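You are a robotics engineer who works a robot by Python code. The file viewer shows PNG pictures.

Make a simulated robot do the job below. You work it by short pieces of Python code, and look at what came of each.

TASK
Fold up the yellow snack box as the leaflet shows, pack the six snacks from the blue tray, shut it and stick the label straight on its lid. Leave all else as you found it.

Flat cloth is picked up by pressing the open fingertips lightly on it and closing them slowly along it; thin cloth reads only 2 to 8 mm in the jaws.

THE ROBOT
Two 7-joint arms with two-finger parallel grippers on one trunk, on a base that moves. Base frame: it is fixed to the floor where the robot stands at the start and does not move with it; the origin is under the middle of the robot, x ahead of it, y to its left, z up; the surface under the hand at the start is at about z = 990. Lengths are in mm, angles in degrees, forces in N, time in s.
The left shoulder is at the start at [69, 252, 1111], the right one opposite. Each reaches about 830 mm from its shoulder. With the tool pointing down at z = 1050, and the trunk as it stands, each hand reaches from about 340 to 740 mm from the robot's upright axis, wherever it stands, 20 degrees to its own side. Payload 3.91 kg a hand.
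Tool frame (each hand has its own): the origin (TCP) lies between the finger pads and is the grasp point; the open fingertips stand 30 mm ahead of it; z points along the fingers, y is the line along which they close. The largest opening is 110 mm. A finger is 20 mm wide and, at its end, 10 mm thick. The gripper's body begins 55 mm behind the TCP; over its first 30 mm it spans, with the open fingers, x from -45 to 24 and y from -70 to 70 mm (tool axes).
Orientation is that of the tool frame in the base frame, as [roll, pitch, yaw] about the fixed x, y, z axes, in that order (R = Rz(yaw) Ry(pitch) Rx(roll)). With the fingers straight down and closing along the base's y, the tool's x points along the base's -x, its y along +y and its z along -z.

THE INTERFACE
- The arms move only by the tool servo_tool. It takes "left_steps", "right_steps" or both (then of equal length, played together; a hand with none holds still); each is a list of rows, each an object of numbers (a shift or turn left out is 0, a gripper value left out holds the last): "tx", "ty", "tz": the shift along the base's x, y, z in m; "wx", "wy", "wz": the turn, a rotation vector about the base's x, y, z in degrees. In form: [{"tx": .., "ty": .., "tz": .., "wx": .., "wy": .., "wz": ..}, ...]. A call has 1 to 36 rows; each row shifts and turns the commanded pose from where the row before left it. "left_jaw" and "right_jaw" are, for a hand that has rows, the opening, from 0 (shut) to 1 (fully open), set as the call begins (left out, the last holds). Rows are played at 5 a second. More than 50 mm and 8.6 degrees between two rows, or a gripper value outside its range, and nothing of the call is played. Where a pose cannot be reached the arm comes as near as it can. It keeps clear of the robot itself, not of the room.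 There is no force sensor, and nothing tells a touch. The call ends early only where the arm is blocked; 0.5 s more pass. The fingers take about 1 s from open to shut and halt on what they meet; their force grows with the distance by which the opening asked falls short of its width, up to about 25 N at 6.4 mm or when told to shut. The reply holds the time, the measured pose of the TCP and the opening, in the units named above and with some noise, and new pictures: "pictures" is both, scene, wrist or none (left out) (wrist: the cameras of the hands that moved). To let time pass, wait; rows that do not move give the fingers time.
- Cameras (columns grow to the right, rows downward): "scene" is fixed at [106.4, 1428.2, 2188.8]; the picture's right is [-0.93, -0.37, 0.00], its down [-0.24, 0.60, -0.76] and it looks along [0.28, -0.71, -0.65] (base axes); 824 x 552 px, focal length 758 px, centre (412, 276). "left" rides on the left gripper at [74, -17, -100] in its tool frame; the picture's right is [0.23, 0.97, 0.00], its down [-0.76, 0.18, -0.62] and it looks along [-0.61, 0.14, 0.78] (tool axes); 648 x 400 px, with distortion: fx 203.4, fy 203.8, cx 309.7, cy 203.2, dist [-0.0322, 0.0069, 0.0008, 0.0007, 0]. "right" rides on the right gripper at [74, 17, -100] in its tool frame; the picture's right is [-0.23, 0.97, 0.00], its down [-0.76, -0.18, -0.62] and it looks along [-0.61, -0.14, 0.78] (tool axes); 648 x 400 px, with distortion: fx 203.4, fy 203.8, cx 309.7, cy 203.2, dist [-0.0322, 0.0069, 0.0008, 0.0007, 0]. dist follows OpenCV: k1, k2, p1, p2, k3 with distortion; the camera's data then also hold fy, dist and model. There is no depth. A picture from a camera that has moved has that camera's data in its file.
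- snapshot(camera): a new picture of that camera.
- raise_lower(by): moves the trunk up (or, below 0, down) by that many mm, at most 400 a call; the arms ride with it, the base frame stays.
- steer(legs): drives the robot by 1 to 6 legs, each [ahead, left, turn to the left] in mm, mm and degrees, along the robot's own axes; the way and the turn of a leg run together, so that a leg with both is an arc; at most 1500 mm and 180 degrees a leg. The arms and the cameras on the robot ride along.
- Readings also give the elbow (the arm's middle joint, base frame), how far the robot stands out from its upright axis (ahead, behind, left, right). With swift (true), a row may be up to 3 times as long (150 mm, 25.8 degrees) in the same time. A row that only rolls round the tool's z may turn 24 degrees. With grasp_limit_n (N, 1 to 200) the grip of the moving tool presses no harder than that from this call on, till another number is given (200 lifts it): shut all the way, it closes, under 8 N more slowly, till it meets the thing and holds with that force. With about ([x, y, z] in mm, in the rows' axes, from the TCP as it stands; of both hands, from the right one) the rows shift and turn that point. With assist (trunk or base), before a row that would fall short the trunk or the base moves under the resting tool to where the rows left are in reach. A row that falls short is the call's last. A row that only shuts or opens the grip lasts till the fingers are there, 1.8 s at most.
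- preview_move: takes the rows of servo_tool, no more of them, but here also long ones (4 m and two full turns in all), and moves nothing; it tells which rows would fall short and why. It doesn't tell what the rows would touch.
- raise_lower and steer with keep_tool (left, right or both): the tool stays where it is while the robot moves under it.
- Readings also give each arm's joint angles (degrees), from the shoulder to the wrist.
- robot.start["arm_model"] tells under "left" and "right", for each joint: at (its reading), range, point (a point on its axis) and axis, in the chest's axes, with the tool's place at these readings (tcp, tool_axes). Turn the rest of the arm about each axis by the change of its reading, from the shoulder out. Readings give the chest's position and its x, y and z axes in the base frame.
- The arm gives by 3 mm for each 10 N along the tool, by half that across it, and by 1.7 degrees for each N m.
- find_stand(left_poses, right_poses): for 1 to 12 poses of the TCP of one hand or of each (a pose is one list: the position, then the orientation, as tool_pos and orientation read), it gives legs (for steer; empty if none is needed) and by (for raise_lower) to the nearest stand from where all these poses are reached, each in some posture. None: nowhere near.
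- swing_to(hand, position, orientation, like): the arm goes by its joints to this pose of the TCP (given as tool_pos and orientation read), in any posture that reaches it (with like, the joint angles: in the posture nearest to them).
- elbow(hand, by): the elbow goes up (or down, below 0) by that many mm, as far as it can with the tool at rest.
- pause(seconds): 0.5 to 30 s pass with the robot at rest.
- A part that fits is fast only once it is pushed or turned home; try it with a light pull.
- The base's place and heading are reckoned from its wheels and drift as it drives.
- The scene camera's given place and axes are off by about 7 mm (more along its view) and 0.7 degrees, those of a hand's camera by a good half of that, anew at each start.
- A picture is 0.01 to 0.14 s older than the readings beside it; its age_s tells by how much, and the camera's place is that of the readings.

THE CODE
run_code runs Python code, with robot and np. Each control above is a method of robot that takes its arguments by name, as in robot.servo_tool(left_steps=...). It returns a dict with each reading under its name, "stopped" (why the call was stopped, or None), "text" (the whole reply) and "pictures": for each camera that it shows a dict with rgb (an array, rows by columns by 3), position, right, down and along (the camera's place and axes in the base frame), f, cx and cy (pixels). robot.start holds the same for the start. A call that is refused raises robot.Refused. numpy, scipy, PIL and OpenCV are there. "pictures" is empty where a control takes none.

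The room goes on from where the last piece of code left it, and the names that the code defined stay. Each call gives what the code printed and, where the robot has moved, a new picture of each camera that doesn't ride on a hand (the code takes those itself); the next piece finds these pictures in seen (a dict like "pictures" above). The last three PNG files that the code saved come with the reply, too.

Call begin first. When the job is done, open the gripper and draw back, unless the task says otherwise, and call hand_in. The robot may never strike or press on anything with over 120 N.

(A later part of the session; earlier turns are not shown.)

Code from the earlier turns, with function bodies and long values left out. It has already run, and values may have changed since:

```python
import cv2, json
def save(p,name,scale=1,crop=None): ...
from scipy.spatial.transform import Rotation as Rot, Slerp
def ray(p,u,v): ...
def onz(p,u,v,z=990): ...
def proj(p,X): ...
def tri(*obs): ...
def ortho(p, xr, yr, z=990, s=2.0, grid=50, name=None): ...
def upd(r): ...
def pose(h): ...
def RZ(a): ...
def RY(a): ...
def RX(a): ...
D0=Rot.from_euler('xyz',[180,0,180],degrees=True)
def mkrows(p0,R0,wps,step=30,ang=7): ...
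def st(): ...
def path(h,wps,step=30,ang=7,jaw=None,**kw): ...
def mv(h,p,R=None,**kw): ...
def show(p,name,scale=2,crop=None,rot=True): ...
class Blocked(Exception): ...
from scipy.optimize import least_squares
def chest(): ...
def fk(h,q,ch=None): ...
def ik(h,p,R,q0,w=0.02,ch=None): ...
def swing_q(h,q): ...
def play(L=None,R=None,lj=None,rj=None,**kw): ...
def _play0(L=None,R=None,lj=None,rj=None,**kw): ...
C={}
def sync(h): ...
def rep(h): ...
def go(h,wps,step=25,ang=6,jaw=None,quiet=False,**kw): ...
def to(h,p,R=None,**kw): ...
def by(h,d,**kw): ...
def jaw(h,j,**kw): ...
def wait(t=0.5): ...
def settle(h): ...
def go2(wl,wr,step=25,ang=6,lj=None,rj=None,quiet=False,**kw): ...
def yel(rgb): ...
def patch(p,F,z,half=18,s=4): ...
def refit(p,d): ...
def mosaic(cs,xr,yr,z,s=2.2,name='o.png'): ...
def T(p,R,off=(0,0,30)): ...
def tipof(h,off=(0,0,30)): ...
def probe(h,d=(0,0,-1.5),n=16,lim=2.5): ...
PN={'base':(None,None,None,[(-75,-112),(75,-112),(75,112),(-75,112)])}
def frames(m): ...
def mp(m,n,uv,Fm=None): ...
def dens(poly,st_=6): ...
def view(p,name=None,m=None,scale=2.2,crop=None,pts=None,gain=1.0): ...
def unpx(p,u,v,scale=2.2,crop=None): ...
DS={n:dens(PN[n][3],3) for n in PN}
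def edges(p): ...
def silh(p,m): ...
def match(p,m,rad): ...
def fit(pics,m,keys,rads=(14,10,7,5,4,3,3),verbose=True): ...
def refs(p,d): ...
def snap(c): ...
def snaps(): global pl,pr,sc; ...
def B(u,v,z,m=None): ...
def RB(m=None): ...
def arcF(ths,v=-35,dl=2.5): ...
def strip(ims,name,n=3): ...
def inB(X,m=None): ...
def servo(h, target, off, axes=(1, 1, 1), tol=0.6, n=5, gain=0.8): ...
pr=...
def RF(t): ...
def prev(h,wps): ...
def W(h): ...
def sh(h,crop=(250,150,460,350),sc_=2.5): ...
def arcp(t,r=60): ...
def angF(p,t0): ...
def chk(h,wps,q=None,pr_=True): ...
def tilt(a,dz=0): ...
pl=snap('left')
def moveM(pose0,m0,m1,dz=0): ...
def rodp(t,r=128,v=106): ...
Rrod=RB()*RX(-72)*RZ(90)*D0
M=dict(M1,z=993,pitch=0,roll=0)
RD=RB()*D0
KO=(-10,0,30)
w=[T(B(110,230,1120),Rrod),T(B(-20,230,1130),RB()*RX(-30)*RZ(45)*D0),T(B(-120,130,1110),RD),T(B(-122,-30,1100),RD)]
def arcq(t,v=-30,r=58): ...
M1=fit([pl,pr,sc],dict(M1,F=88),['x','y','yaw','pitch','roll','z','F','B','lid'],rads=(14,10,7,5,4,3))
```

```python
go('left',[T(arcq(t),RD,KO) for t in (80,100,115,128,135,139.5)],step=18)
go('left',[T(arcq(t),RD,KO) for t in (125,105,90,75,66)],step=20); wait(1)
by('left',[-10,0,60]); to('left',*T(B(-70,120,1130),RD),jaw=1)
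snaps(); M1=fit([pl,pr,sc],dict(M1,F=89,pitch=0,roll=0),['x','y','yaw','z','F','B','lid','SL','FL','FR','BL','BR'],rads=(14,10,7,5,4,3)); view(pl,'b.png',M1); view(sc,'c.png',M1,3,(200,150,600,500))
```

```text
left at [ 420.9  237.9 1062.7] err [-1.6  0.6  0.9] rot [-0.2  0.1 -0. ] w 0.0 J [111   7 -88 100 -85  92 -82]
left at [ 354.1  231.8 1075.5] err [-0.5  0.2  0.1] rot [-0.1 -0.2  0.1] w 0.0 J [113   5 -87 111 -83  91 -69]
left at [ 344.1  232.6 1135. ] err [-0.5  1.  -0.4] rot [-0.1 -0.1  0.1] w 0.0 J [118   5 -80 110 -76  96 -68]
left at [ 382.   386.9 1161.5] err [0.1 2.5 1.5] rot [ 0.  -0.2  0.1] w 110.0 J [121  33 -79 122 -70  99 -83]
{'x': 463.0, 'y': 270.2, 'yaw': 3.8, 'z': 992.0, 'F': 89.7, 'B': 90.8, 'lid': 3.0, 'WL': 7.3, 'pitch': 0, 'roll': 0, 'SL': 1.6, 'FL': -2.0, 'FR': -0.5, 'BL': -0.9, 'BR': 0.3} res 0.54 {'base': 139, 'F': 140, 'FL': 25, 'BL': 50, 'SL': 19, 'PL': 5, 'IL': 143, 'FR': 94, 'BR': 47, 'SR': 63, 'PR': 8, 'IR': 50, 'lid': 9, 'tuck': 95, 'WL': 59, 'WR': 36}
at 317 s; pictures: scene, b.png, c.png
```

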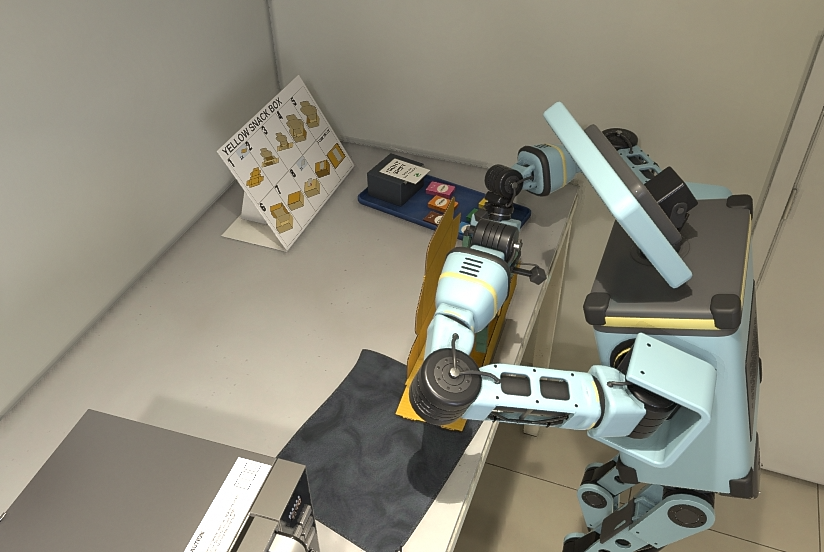

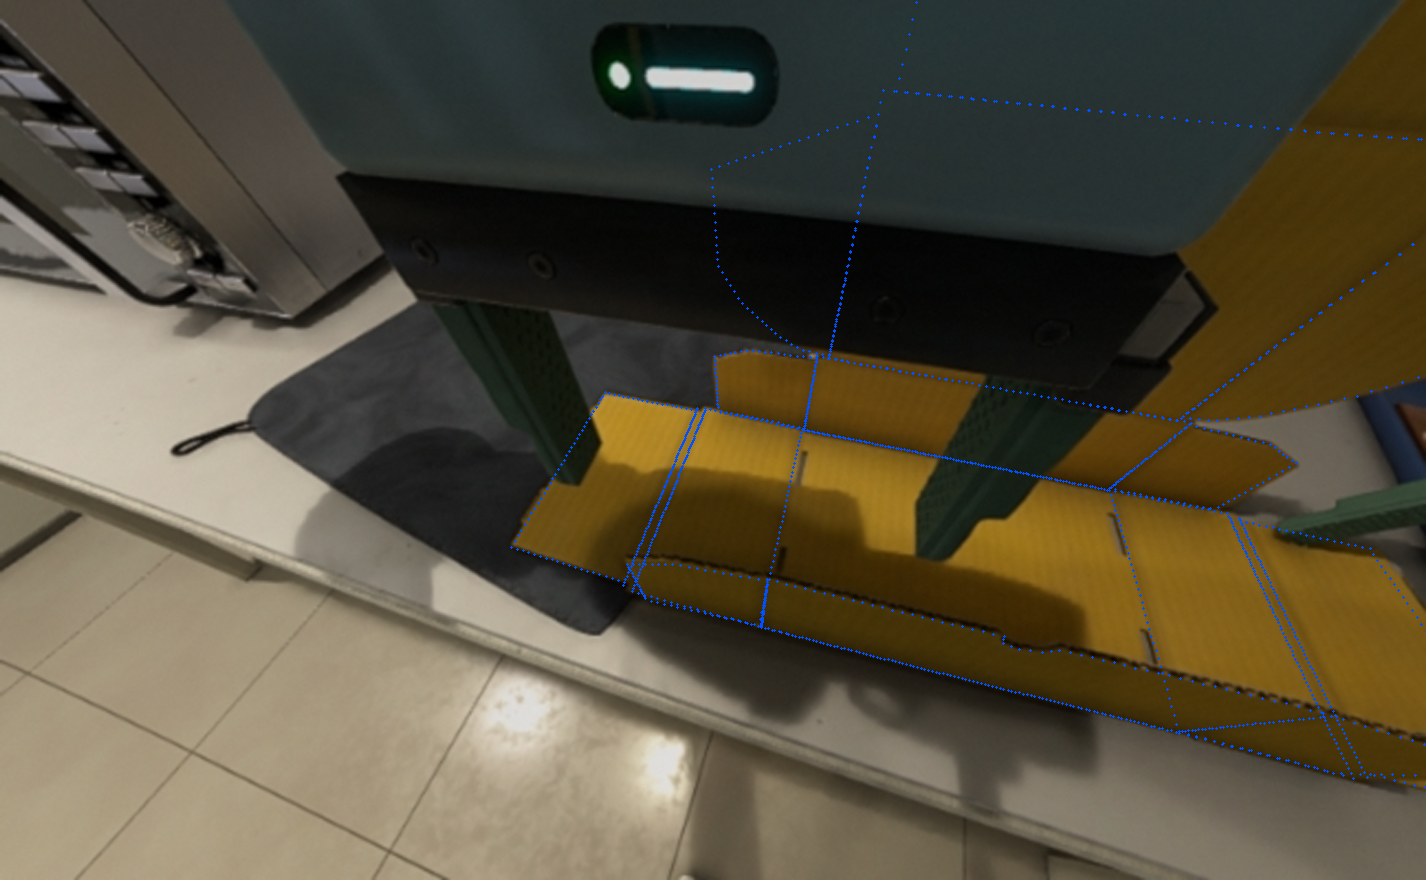

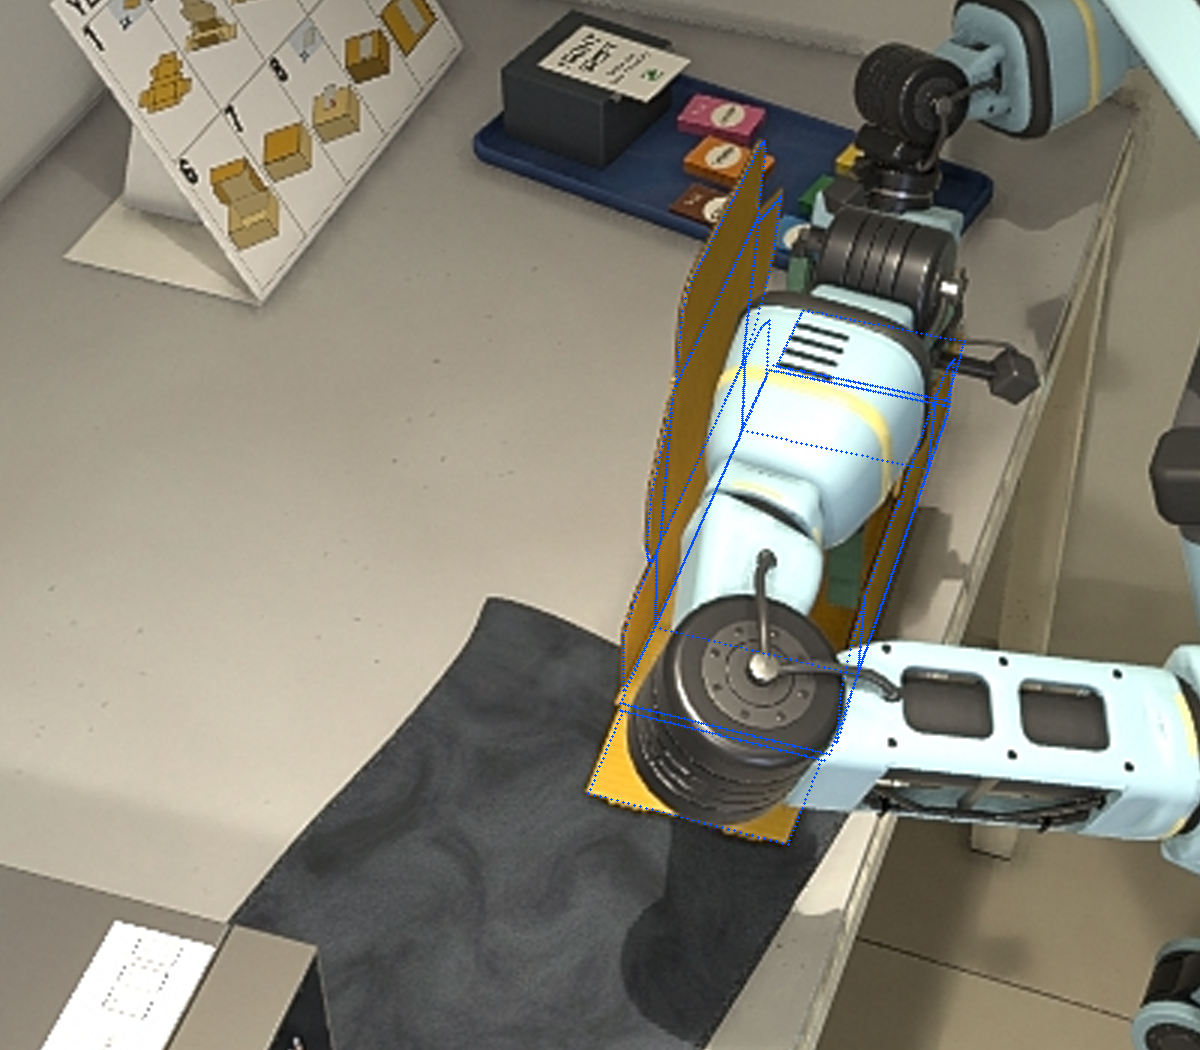

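```python
M=dict(M1,z=993,FL=0,FR=0,BL=0,BR=0,SL=1)
GS={}
for n in PN:
    P=np.array(PN[n][3],np.float32); lo,hi=P.min(0),P.max(0)
    g=[(u,v) for u in np.arange(lo[0],hi[0],8) for v in np.arange(lo[1],hi[1],8) if cv2.pointPolygonTest(P,(float(u),float(v)),False)>0]
    GS[n]=np.vstack([DS[n]]+([np.array(g)] if g else []))
def parts(h,w):
    s=-17 if h=='left' else 17; L={}
    for nm,sg in(('f+',1),('f-',-1)):
        L[nm+'tip']=((0,sg*(w/2+5),17.5),(10,5,12.5)); L[nm]=((0,sg*(w/2+9),-25),(10,9,30))
    L['body']=((0,0,-85),(24,70,30)); L['bump']=((-30,0,-95),(15,35,40)); L['neck']=((0,0,-135),(42,42,22)); L['wrist']=((0,0,-190),(55,55,50))
    L['cam']=((87,s,-114),(22,20,22)); L['stalk']=((58,s/2,-140),(22,14,20))
    return L
def sdbox(P,c,hs):
    q=np.abs(P-c)-hs; return np.linalg.norm(np.maximum(q,0),axis=1)+np.minimum(q.max(1),0)
def gpts(h,ps_,w):
    out=[]
    for k,(c,hs) in parts(h,w).items():
        g=np.array(np.meshgrid(*[np.linspace(-a,a,max(2,int(a/7)+1)) for a in hs])).reshape(3,-1).T+c; out.append(g)
    return ps_[0]+ps_[1].apply(np.vstack(out))
def clear(h,ps_,w,m,thr=12,other=None):
    Fm=frames(m); p,R=ps_; o=[]; pp=parts(h,w)
    cl={n:mp(m,n,GS[n],Fm) for n in PN}
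    if other is not None: cl['OTHER']=gpts(*other)
    for n,X in cl.items():
        P=R.inv().apply(X-p)
        for k,(c,hs) in pp.items():
            d=sdbox(P,np.array(c),np.array(hs)).min()
            if d<thr: o.append('%s/%s %.0f'%(k,n,d))
    z=gpts(h,ps_,w)[:,2].min()-991
    if z<thr: o.append('table %.0f'%z)
    return o
def earp(n,a,r=50,z=1022,off=10):
    su=-1 if n[0]=='F' else 1; sv=1 if n[1]=='L' else -1; a=np.radians(a)
    return B(su*(75-r*np.sin(a)+off*np.cos(a)),sv*(110.5+r*np.cos(a)+off*np.sin(a)),z)
def earR(n,a):
    sv=1 if n[1]=='L' else -1
    if n[0]=='F': return RB()*RX(-sv*np.interp(a,[0,90,140],[0,12,15]))*RY(np.interp(a,[0,60,140],[-10,-5,0]))*D0
    return RB()*RZ(sv*np.interp(a,[-20,30,90,140],[-8,0,25,35]))*RX(-sv*np.interp(a,[0,140],[48,40]))*D0
for n in('FL','BL'):
    for a in(-15,0,30,60,90,115,138):
        print(n,a,clear('left',T(earp(n,a),earR(n,a)),0,dict(M,**{n:max(a,0)})))
```

```text
FL -15 []
FL 0 ['f+tip/FL 1', 'f+/FL 5', 'f-tip/FL 1', 'f-/FL 5']
FL 30 ['f+tip/FL 2', 'f+/FL 6', 'f-tip/FL -2', 'f-/FL -2']
FL 60 ['f+tip/FL 6', 'f+/FL 10', 'f-tip/FL 1', 'f-/FL -4']
FL 90 ['f+tip/FL 10', 'f-tip/FL 1', 'f-/FL -2']
FL 115 ['f+tip/FL 6', 'f+/FL 11', 'f-tip/FL -0', 'f-/FL -3']
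FL 138 ['f+tip/FL 4', 'f+/FL 7', 'f-tip/FL -1', 'f-/FL -1']
BL -15 []
BL 0 ['f+tip/BL 1', 'f+/BL 2', 'f-tip/BL 0', 'f-/BL 2', 'body/WL 8']
BL 30 ['f+tip/BL 3', 'f+/BL 11', 'f-tip/BL 2', 'f-/BL 6', 'body/WL 1']
BL 60 ['f+tip/BL 5', 'f-tip/BL 2', 'f-/BL 8', 'body/WL 5']
BL 90 ['f+tip/BL 7', 'f-tip/BL 1', 'f-/BL 10']
BL 115 ['f+tip/BL 10', 'f-tip/BL 3']
BL 138 ['f+tip/BL 8', 'f-tip/BL 2', 'f-/BL 10']
at 317 s; pictures: none, as the robot has not moved
```

```python
def earR(n,a):
    sv=1 if n[1]=='L' else -1
    if n[0]=='F': return RB()*RX(-sv*np.interp(a,[0,90,140],[0,12,15]))*RY(np.interp(a,[0,60,140],[-10,-5,0]))*D0
    return RB()*RZ(sv*np.interp(a,[-20,30,90,140],[-8,0,25,35]))*RX(-sv*np.interp(a,[0,60,140],[55,52,42]))*D0
by('right',[0,0,35],step=12); sync('right')
RH3=RB()*RX(18)*RZ(-90)*D0
print(clear('right',T(B(-10,-62,995),RH3),64,M,other=('left',T(earp('FL',138),earR('FL',138)),0)))
print(clear('right',T(B(-10,-62,995),RH3),64,M,other=('left',T(earp('BL',138),earR('BL',138)),0)))
to('left',*T(B(-100,165,1110),earR('FL',0)),jaw=0)
go('right',[T(B(-10,-160,1040),RH3),T(B(-10,-62,1025),RH3),T(B(-10,-62,1008),RH3)],jaw=64/110)
servo('right',B(-10,-62,1008),(0,0,30),tol=1); to('right',*T(B(-10,-62,990.5),RH3),step=6)
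to('left',*T(earp('FL',-18),earR('FL',0))); servo('left',earp('FL',-18),(0,0,30),tol=1)
snaps(); M1=fit([pl,pr,sc],M,['x','y','yaw'],rads=(7,5,4,3)); M=M1; view(pl,'b.png',M1)
```

```text
right at [ 478.2   48.8 1051.5] err [ 1.3  0.3 -1.7] rot [ 0.2  0.1 -0. ] w 109.9 J [106  62 -87 112 -73  73 -42]
['f+tip/base 0', 'f-tip/base 0', 'body/F -1', 'body/lid 9', 'body/FR -0', 'body/WR 10', 'table 1']
['f+tip/base 0', 'f-tip/base 0', 'body/F -1', 'body/lid 9', 'body/FR -0', 'body/WR 10', 'table 1']
left at [ 347.8  429.5 1143. ] err [0.6 1.5 3.5] rot [ 0.1 -0.3  0.1] w 0.0 J [122  41 -79 138 -77  98 -78]
right at [ 456.4  196.8 1038.4] err [-1.2 -1.6  1.9] rot [-0.1 -0.1  0.1] w 63.8 J [107  38 -90 114 -84  73 -19]
servo left [ 0.2  0.1 -1. ]
right at [ 459.4  199.3 1024.6] err [1.8 0.9 5.6] rot [ 0.1 -0.1  0.1] w 63.8 J [106  38 -91 113 -86  72 -20]
left at [ 346.4  418.2 1051.2] err [-1.5  0.3 -0.3] rot [-0.   0.1  0. ] w 0.0 J [112  39 -89 142 -94  92 -73]
servo left [ 0.5 -0.6  0.9]
{'x': 465.3, 'y': 270.9, 'yaw': 4.0, 'z': 993, 'F': 89.7, 'B': 90.8, 'lid': 3.0, 'WL': 7.3, 'pitch': 0, 'roll': 0, 'SL': 1, 'FL': 0, 'FR': 0, 'BL': 0, 'BR': 0} res 0.62 {'base': 68, 'F': 87, 'SL': 21, 'PL': 4, 'IL': 78, 'lid': 9, 'tuck': 90, 'BL': 37, 'WL': 59, 'FR': 7, 'BR': 20, 'IR': 30, 'WR': 39}
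at 328 s; pictures: scene, b.png
```

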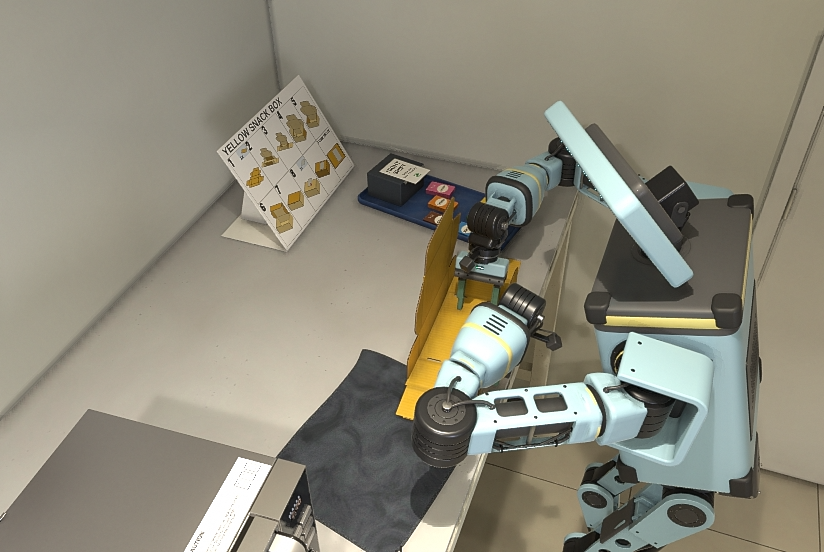

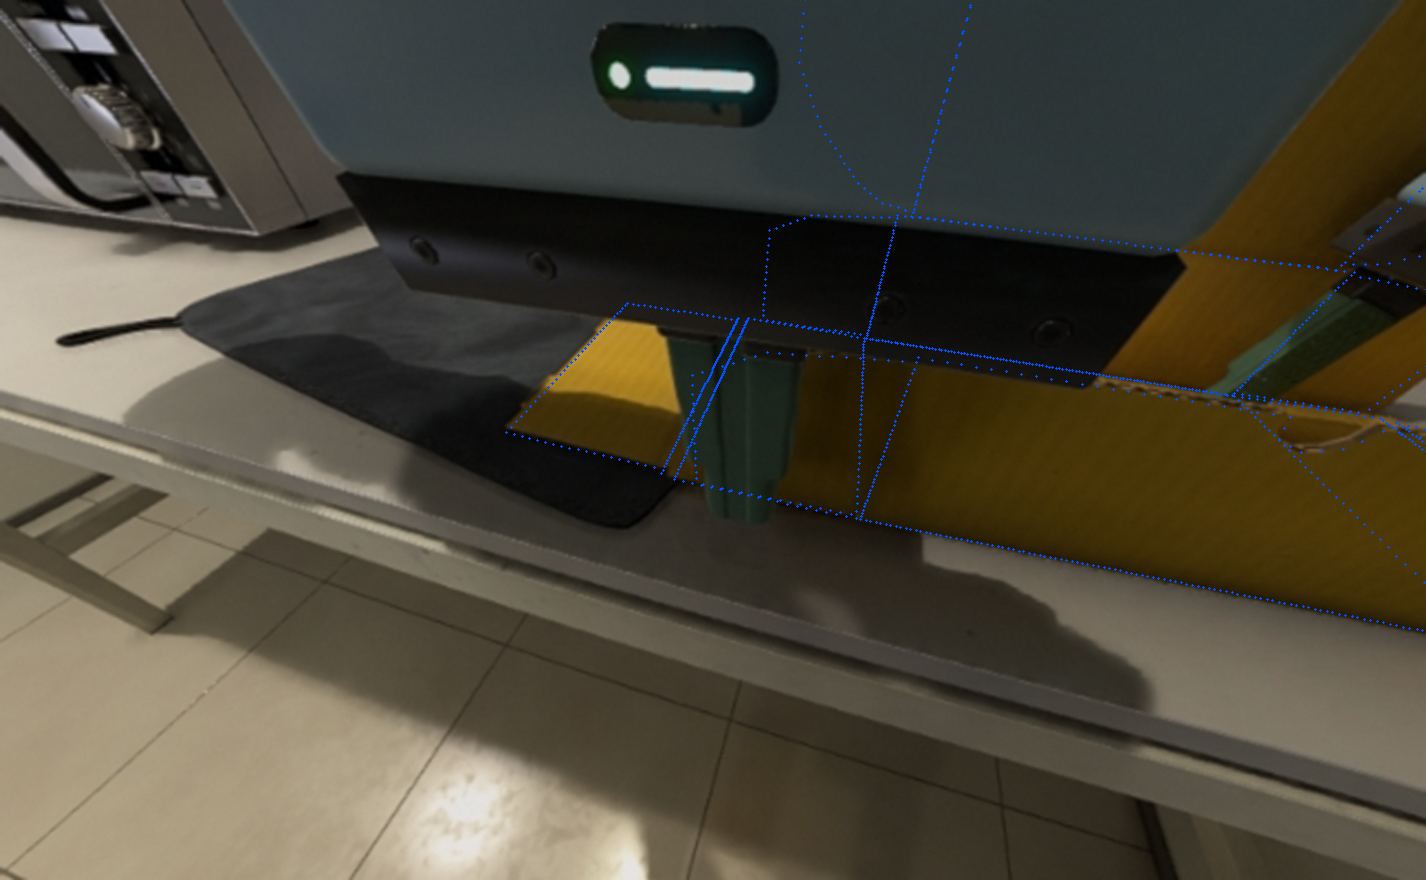

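```python
def ear(h,n,angs,step=12,**kw): go(h,[T(earp(n,a,**kw),earR(n,a)) for a in angs],step=step)
ear('left','FL',(0,15,30,45,60)); snaps(); view(pl,'a.png',dict(M,FL=60))
ear('left','FL',(75,90,105,118,128)); snaps(); view(pl,'b.png',dict(M,FL=132))
ear('left','FL',(115,100,85,70,55),step=15); by('left',[0,0,90]); wait(0.5)
snaps(); M1=fit([pl,pr,sc],dict(M,FL=88),['x','y','yaw','F','FL'],rads=(10,7,5,4,3)); view(pl,'c.png',M1)
```

```text
left at [ 416.7  415.5 1051.2] err [ 0.9 -0.6 -0.4] rot [-0.1  0.2 -0.1] w 0.0 J [108  44 -86 128 -92  85 -91]
left at [ 427.6  365.3 1049.9] err [-1.3  1.7 -1.2] rot [0.2 0.  0.1] w 0.0 J [106  37 -85 121 -89  80 -92]
left at [ 412.1  418.8 1051.1] err [-0.2  0.  -0.5] rot [-0.1 -0.   0. ] w 0.0 J [108  44 -86 129 -92  86 -90]
left at [ 411.4  418.  1140. ] err [-0.9 -0.8 -1.6] rot [ 0.2  0.1 -0.1] w 0.0 J [117  43 -79 126 -79  93 -91]
{'x': 468.6, 'y': 270.1, 'yaw': 0.5, 'z': 993, 'F': 87.2, 'B': 90.8, 'lid': 3.0, 'WL': 7.3, 'pitch': 0, 'roll': 0, 'SL': 1, 'FL': 88.0, 'FR': 0, 'BL': 0, 'BR': 0} res 0.86 {'base': 150, 'F': 176, 'FL': 2, 'SL': 45, 'PL': 4, 'IL': 136, 'FR': 27, 'SR': 24, 'PR': 4, 'IR': 33, 'WR': 40, 'lid': 4, 'tuck': 30, 'BL': 37, 'WL': 53}
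at 336 s; pictures: scene, a.png, b.png, c.png
```

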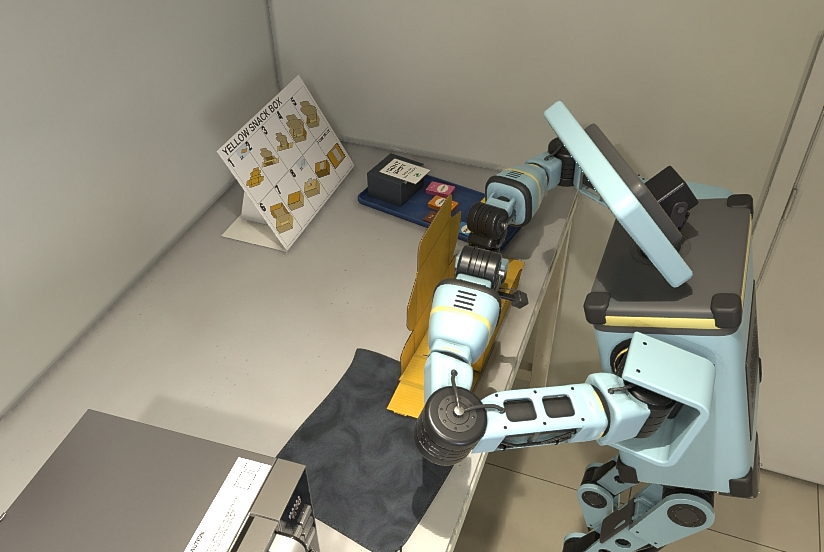

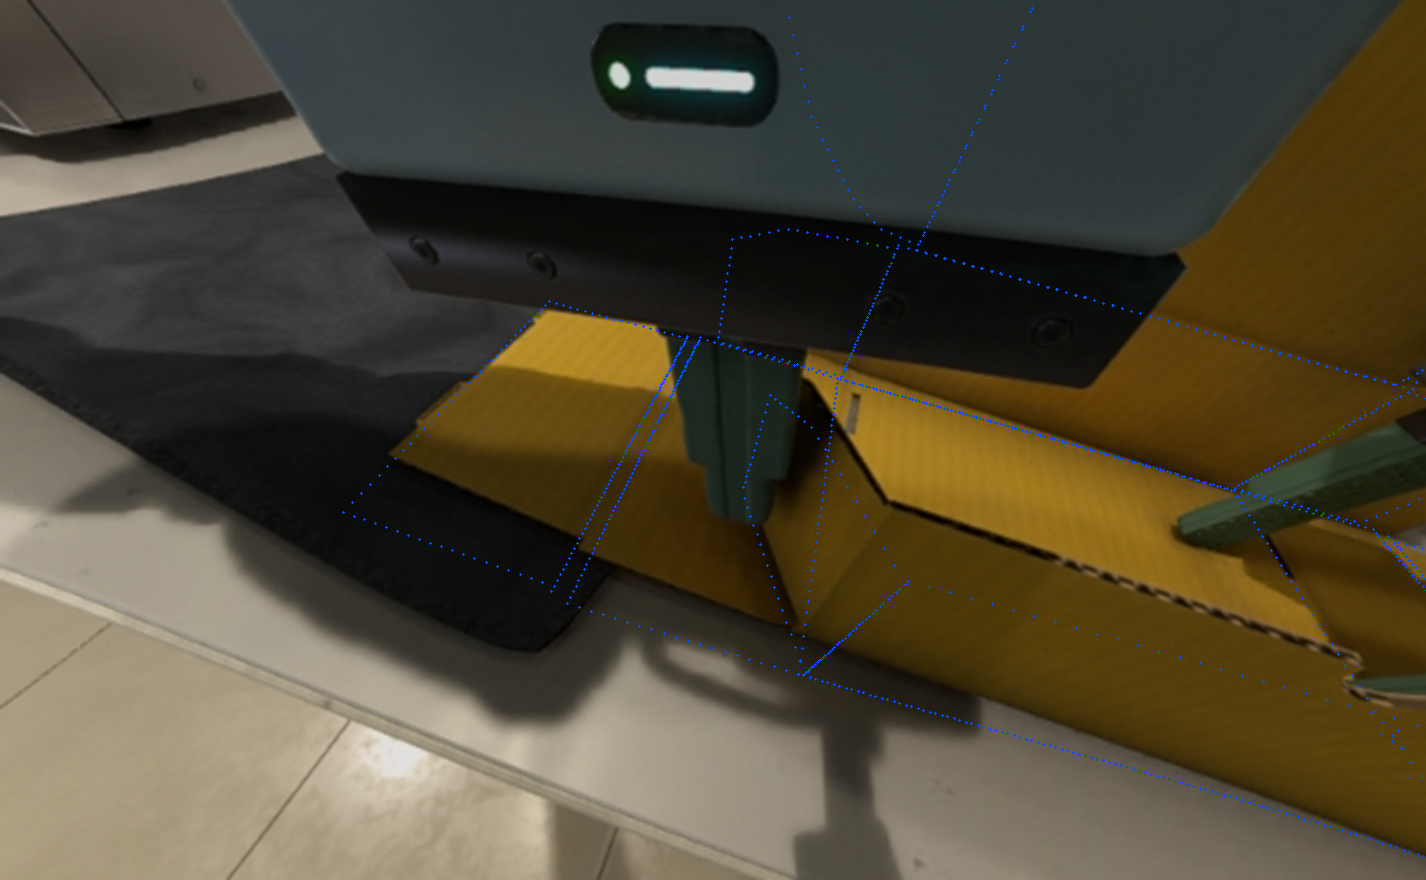

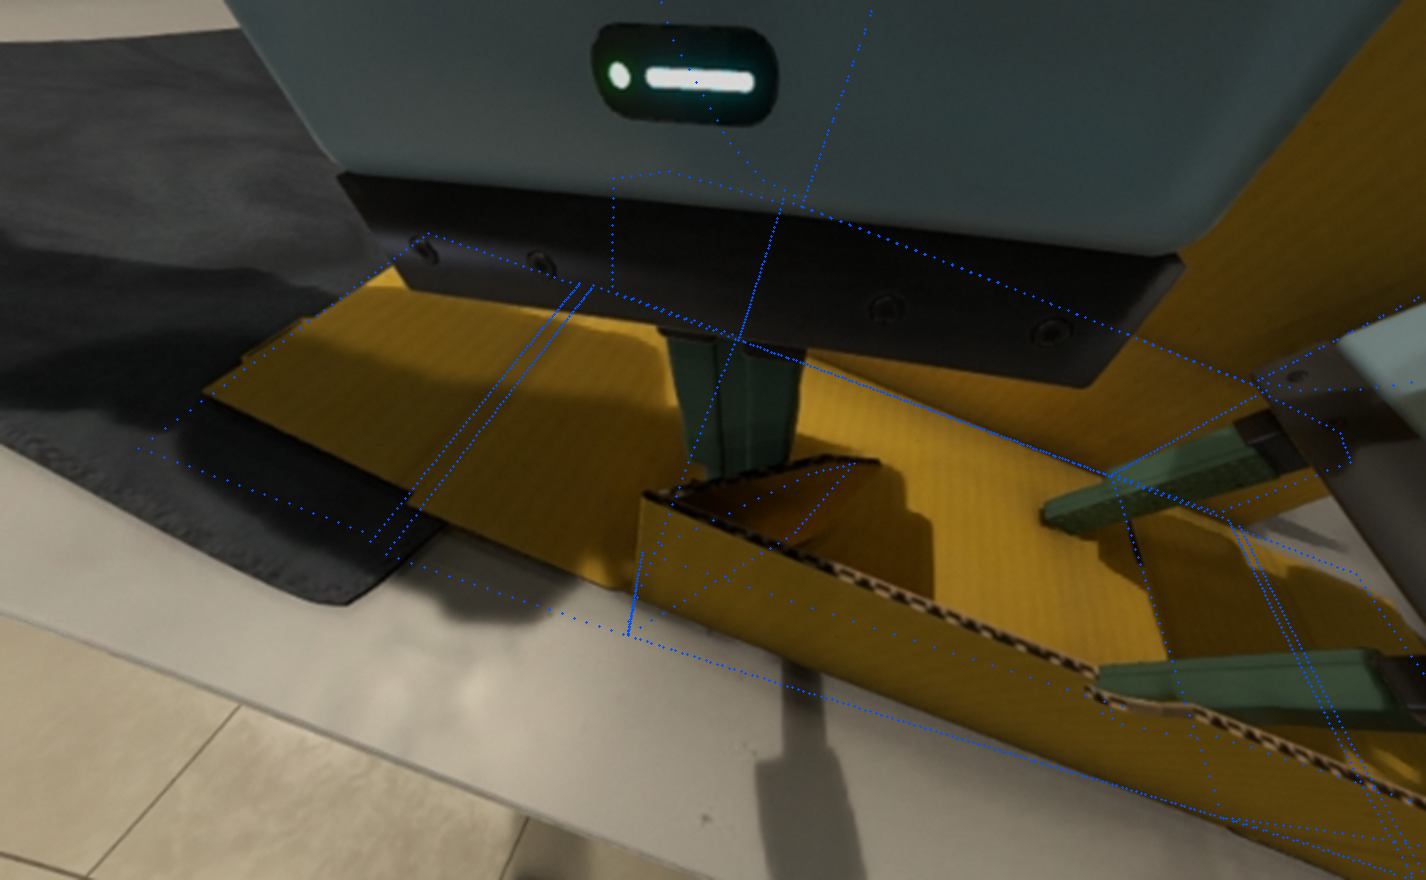

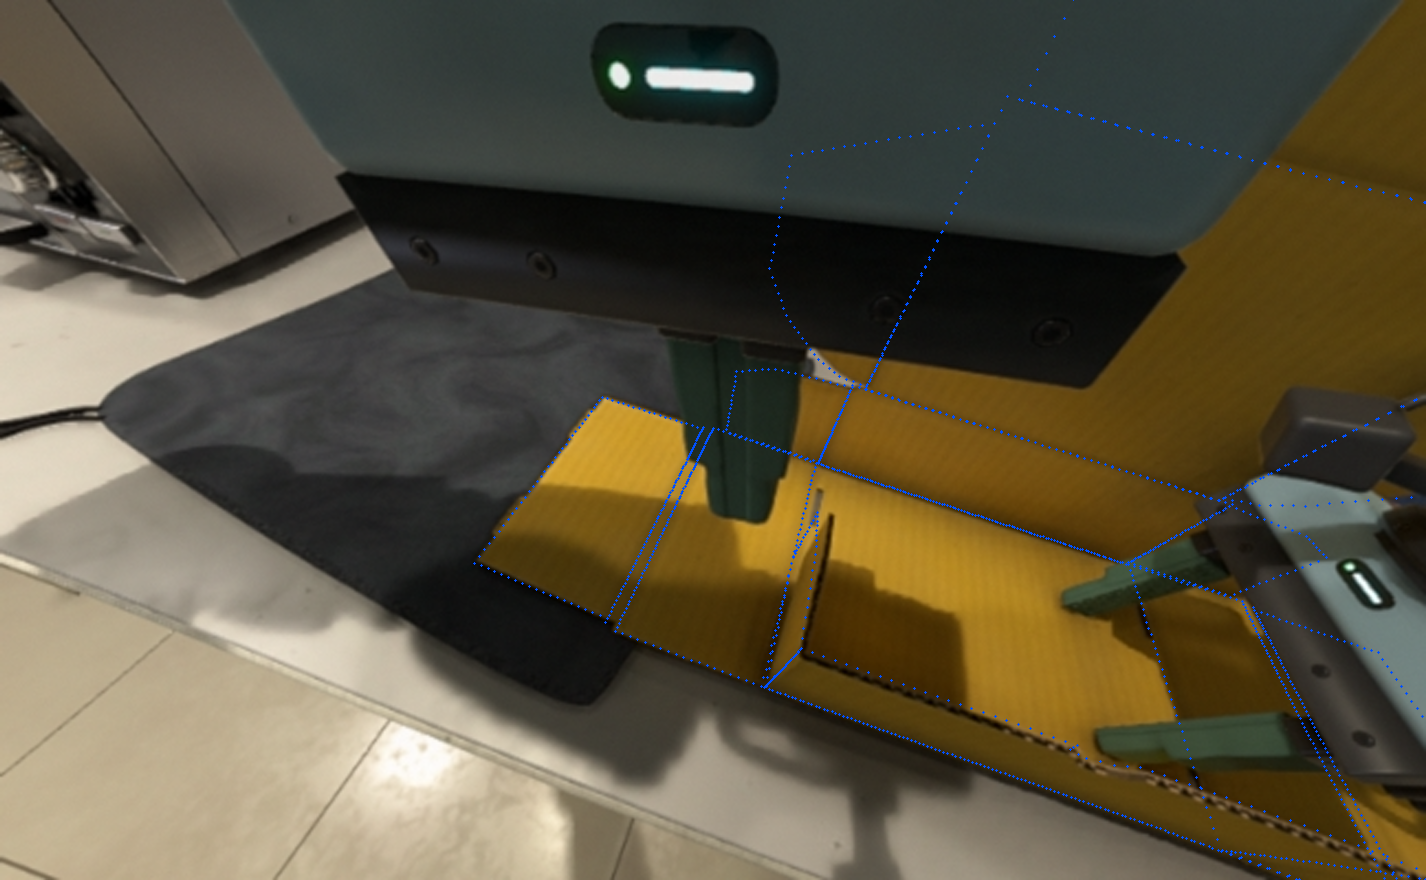

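```python
def pfit(m,keys,obs):
    m=dict(m); x0=np.array([m.get(k,0) for k in keys],float)
    def res(x):
        mm=dict(m); mm.update(zip(keys,x)); return np.concatenate([proj(p,mp(mm,n,uv))[0]-np.array(px) for p,n,uv,px in obs]+[(x-x0)*0.003])
    s=least_squares(res,x0); m.update(zip(keys,map(float,s.x))); print({k:round(m[k],1) for k in keys},np.round(s.fun[:-len(keys)],1)); return m
M=pfit(M1,['F','FL'],[(pl,'FL',(-132.5,180),unpx(pl,831,515)),(pl,'F',(-152.5,110.5),unpx(pl,805,657))])
M=fit([pl,pr,sc],M,['x','y','yaw','B','lid'],rads=(7,5,4,3))
view(pl,'a.png',M,5,(300,180,480,340)); view(sc,'c.png',M,3,(200,150,600,500))
```

```text
{'F': 85.4, 'FL': 93.5} [ 0.4 -1.1  2.6  0.7]
{'x': 468.6, 'y': 269.3, 'yaw': 0.7, 'z': 993, 'F': 85.4, 'B': 88.6, 'lid': 3.8, 'WL': 7.3, 'pitch': 0, 'roll': 0, 'SL': 1, 'FL': 93.5, 'FR': 0, 'BL': 0, 'BR': 0} res 0.62 {'base': 150, 'F': 168, 'SL': 45, 'PL': 5, 'IL': 136, 'FR': 27, 'SR': 24, 'PR': 5, 'WR': 55, 'lid': 6, 'tuck': 102, 'FL': 2, 'BL': 37, 'WL': 51, 'IR': 34}
at 336 s; pictures: a.png, c.png
```

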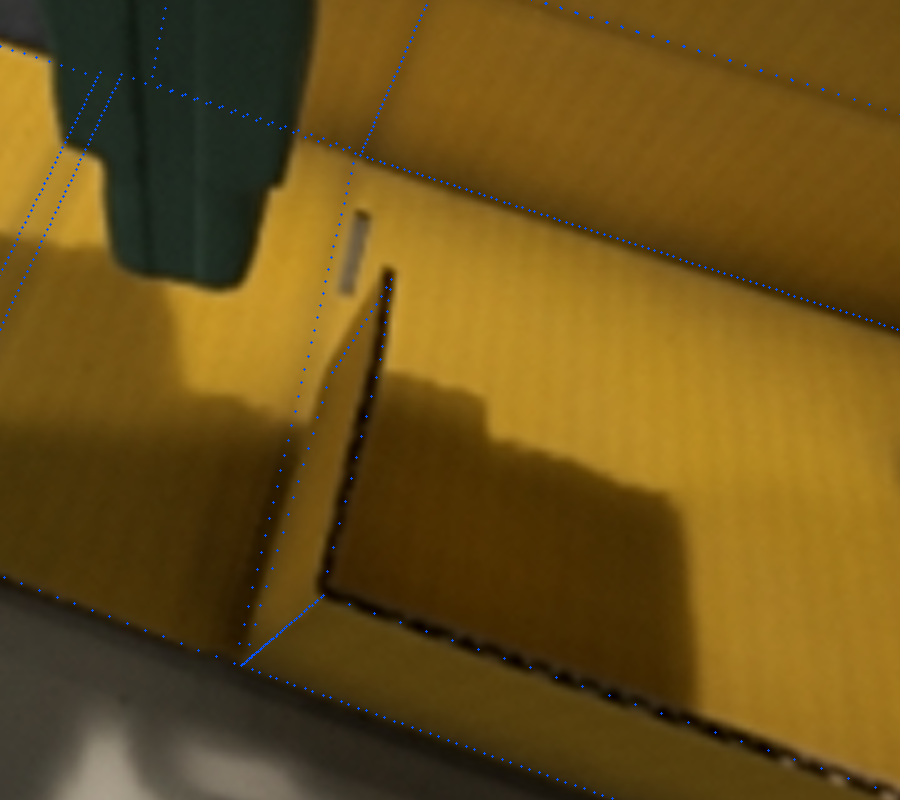

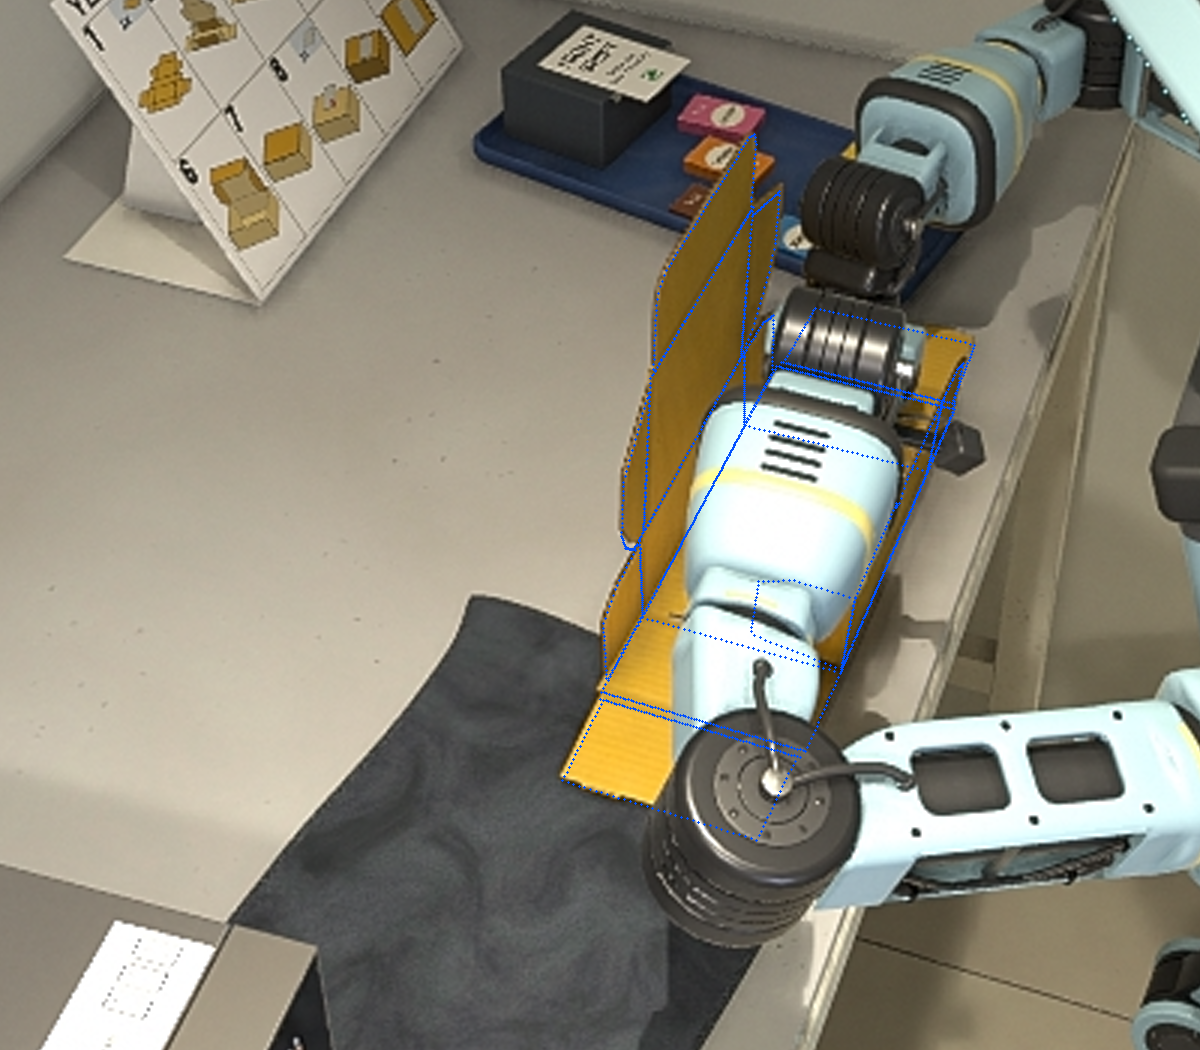

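```python
by('right',[0,0,-1.5])
w=[T(B(-20,235,1110),earR('FL',55)),T(B(60,250,1080),earR('BL',-15)),T(B(102,225,1045),earR('BL',-15)),T(earp('BL',-18),earR('BL',-18))]
def clearpath(h,w,wd,m,thr=6,n=4,other=None):
    p0,R0=C[h]
    for i,(p,R) in enumerate(w):
        sl=Slerp([0,1],Rot.concatenate([R0,R]))
        for t in np.linspace(0,1,n+1)[1:]:
            c=clear(h,(p0+(p-p0)*t,sl(t)),wd,m,thr,other)
            if c: print('wp',i,t,c)
        p0,R0=p,R
clearpath('left',w,0,M); chk('left',w+[T(earp('BL',a),earR('BL',a)) for a in (45,90,135)])
```

```text
right at [ 458.6  198.8 1025.4] err [1.  0.4 7.9] rot [-0.1 -0.1  0.1] w 63.3 J [106  38 -90 113 -86  72 -19]
[ 115   56  -78  122  -79   95 -112] err 0.0 elbow [ 286.  796. 1249.] wrist [ 425.  532. 1327.]
[  91   61  -68   90  -46   77 -162] err 0.0 elbow [ 261.  813. 1172.] wrist [ 546.  699. 1206.]
[  90   52  -70   79  -49   77 -166] err 0.0 elbow [ 299.  780. 1156.] wrist [ 588.  674. 1171.]
[  89   46  -72   83  -52   69 -161] err 0.0 elbow [ 320.  756. 1143.] wrist [ 589.  604. 1148.]
[  88   59  -76  108  -64   50 -138] err 0.0 elbow [ 266.  807. 1157.] wrist [ 492.  597. 1155.]
[  92   59  -81  126 -101   43  -88] err 0.0 elbow [ 269.  807. 1167.] wrist [ 421.  538. 1168.]
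[  94   49  -81  126 -115   55  -64] err 0.0 elbow [ 316.  766. 1165.] wrist [ 415.  474. 1184.]
at 337 s; pictures: scene
```

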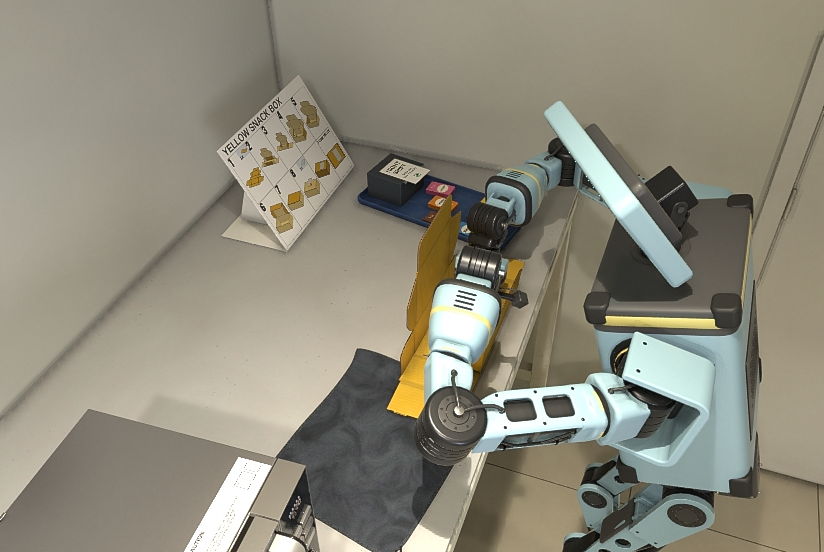

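```python
def earR(n,a):
    sv=1 if n[1]=='L' else -1
    if n[0]=='F': return RB()*RX(-sv*np.interp(a,[0,90,140],[0,12,15]))*RY(np.interp(a,[0,60,140],[-10,-5,0]))*D0
    return RB()*RZ(sv*np.interp(a,[-20,30,90,140],[0,3,15,22]))*RX(-sv*np.interp(a,[0,60,140],[55,52,30]))*RZ(sv*np.interp(a,[0,60],[8,0]))*D0
for a in(-15,0,30,60,90,115,138): print(a,clear('left',T(earp('BL',a),earR('BL',a)),0,dict(M,BL=max(a,0)),8,other=('right',C['right'],64)))
w=[T(B(-20,235,1110),earR('FL',55)),T(B(60,250,1080),earR('BL',-15)),T(B(102,225,1045),earR('BL',-15)),T(earp('BL',-18),earR('BL',-18))]
go('left',w); servo('left',earp('BL',-18),(0,0,30),tol=1)
ear('left','BL',(0,15,30,45,60,70))
snaps(); M1=fit([pl,pr,sc],dict(M,BL=70),['x','y','yaw','B','lid'],rads=(10,7,5,4,3)); view(pl,'a.png',M1); view(sc,'c.png',M1,3,(200,150,600,500))
```

```text
-15 []
0 ['f+tip/BL -2', 'f+/BL 0', 'f-tip/BL -1', 'f-/BL -1']
30 ['f+tip/BL 1', 'f-tip/BL 1', 'f-/BL 5']
60 ['f+tip/BL 5', 'f-tip/BL 0']
90 ['f-tip/BL 1']
115 ['f-tip/BL 2']
138 ['bump/lid 7', 'f+tip/BL 7', 'f-tip/BL 0', 'f-/BL 5', 'bump/WL 4', 'wrist/WL -0']
left at [ 566.2  451.9 1037.8] err [-0.3  2.  -1.4] rot [0.1 0.2 0.3] w 0.0 J [  89   51  -75   90  -54   60 -146]
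servo left [0.8 1.  0.9]
left at [ 496.1  432.3 1042.8] err [2.2 3.4 1.2] rot [ 0.  -0.4  0.1] w 0.0 J [  93   60  -81  116  -74   45 -123]
{'x': 452.5, 'y': 265.2, 'yaw': 9.2, 'z': 993, 'F': 85.4, 'B': 99.4, 'lid': -15.6, 'WL': 7.3, 'pitch': 0, 'roll': 0, 'SL': 1, 'FL': 93.5, 'FR': 0, 'BL': 70, 'BR': 0} res 0.50 {'B': 4, 'BL': 3, 'SL': 44, 'PL': 3, 'IL': 42, 'WL': 2, 'BR': 33, 'PR': 2, 'IR': 33, 'WR': 32, 'F': 183, 'base': 44, 'tuck': 23, 'FL': 25, 'FR': 33, 'SR': 14}
at 346 s; pictures: scene, a.png, c.png
```

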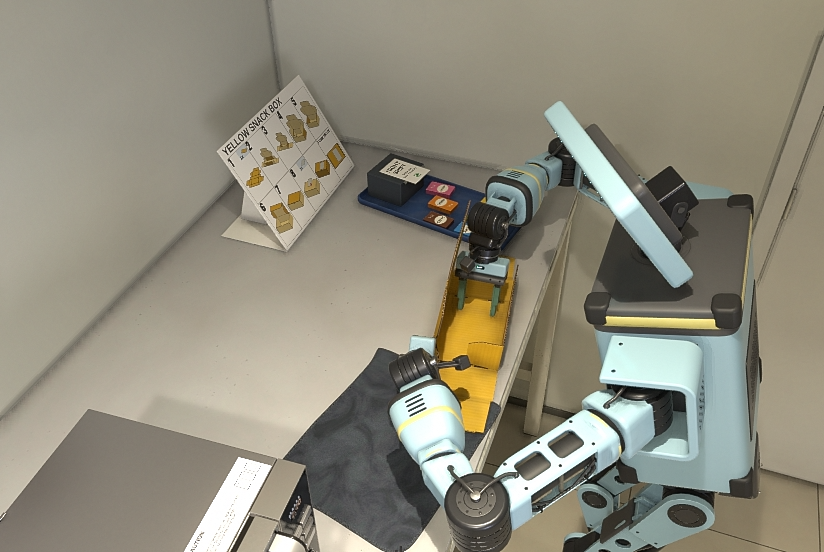

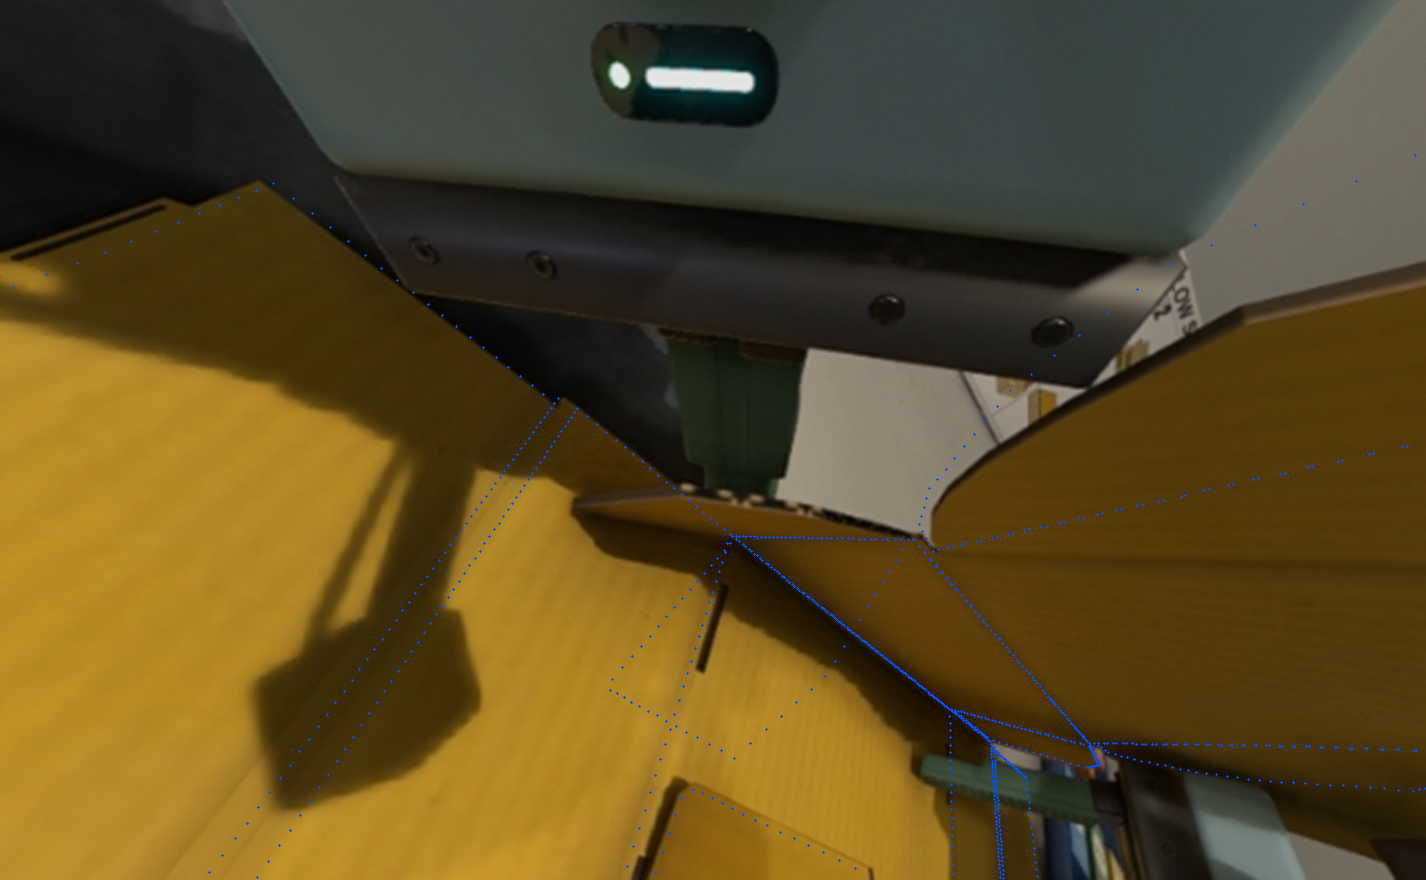

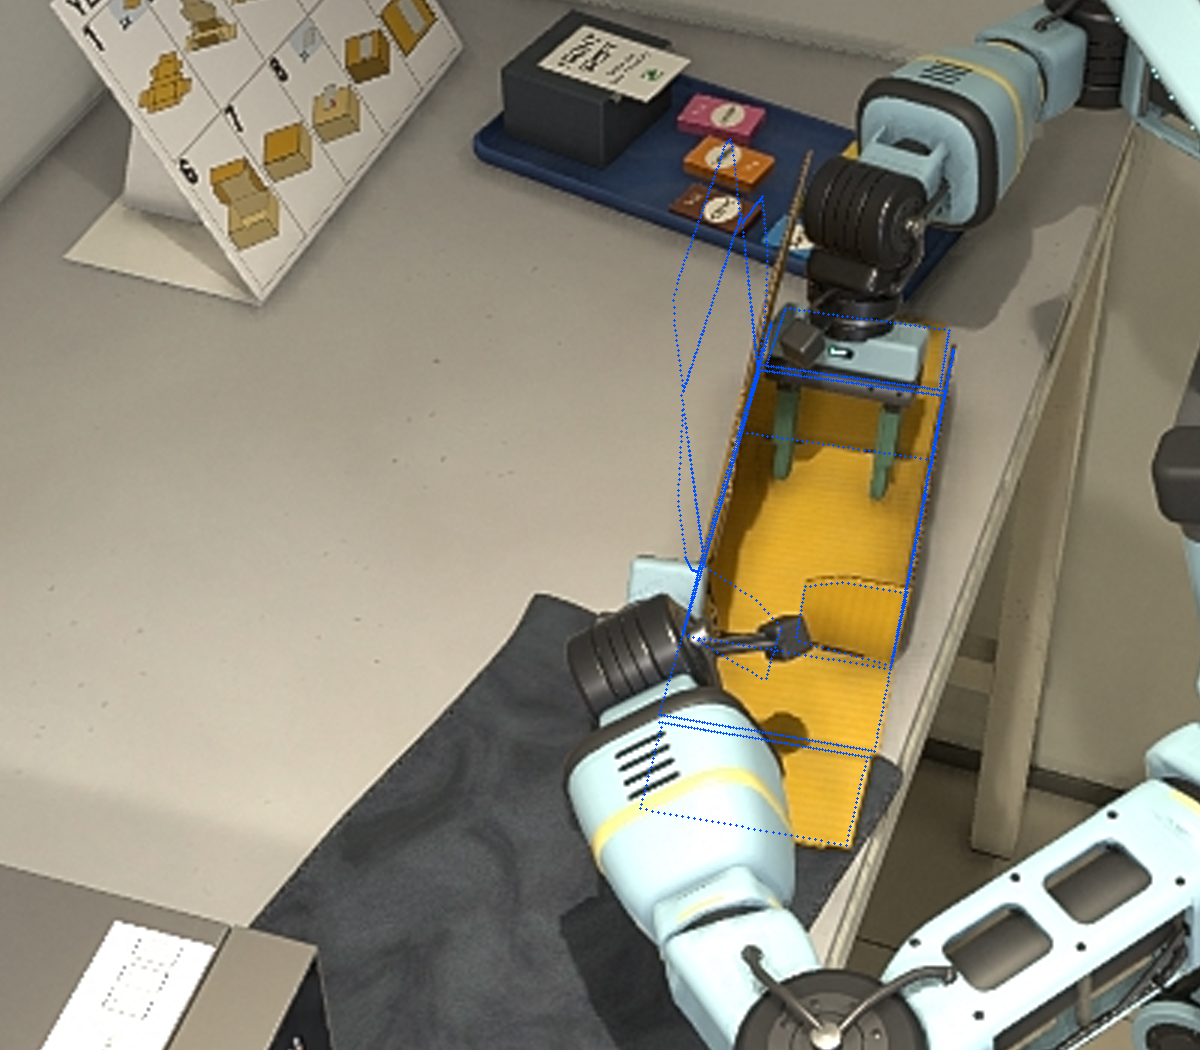

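```python
ear('left','BL',(60,45,30,15,5),step=10)
by('left',[10,70,30]); to('left',*T(B(10,230,1150),RB()*RX(-20)*D0))
snaps(); M1=fit([pl,pr,sc],dict(M,x=456,y=266,yaw=8,B=92,lid=2,BL=10),['x','y','yaw','B','lid','F'],rads=(14,10,7,5,4,3)); view(pl,'a.png',M1); view(sc,'c.png',M1,3,(200,150,600,552))
```

```text
left at [ 546.6  455.8 1038.5] err [ 0.2 -0.  -0.8] rot [-0.3  0.2  0. ] w 0.0 J [  89   54  -76   96  -54   56 -145]
left at [ 556.1  525.1 1068.6] err [-0.3 -0.7 -0.7] rot [-0.3  0.1  0. ] w 0.0 J [  90   59  -72   90  -49   67 -151]
left at [ 476.4  511.6 1177. ] err [ 0.5  2.  -1.2] rot [ 0.  -0.1  0. ] w 0.0 J [ 115   56  -76  108  -67   91 -122]
{'x': 451.4, 'y': 268.8, 'yaw': 9.3, 'z': 993, 'F': 87.8, 'B': 87.3, 'lid': 0.2, 'WL': 7.3, 'pitch': 0, 'roll': 0, 'SL': 1, 'FL': 93.5, 'FR': 0, 'BL': 10, 'BR': 0} res 0.51 {'lid': 3, 'BL': 6, 'SL': 35, 'PL': 4, 'IL': 95, 'WL': 53, 'BR': 51, 'PR': 2, 'IR': 29, 'WR': 80, 'F': 118, 'base': 75, 'tuck': 106, 'FL': 11, 'FR': 51, 'SR': 27}
at 351 s; pictures: scene, a.png, c.png
```

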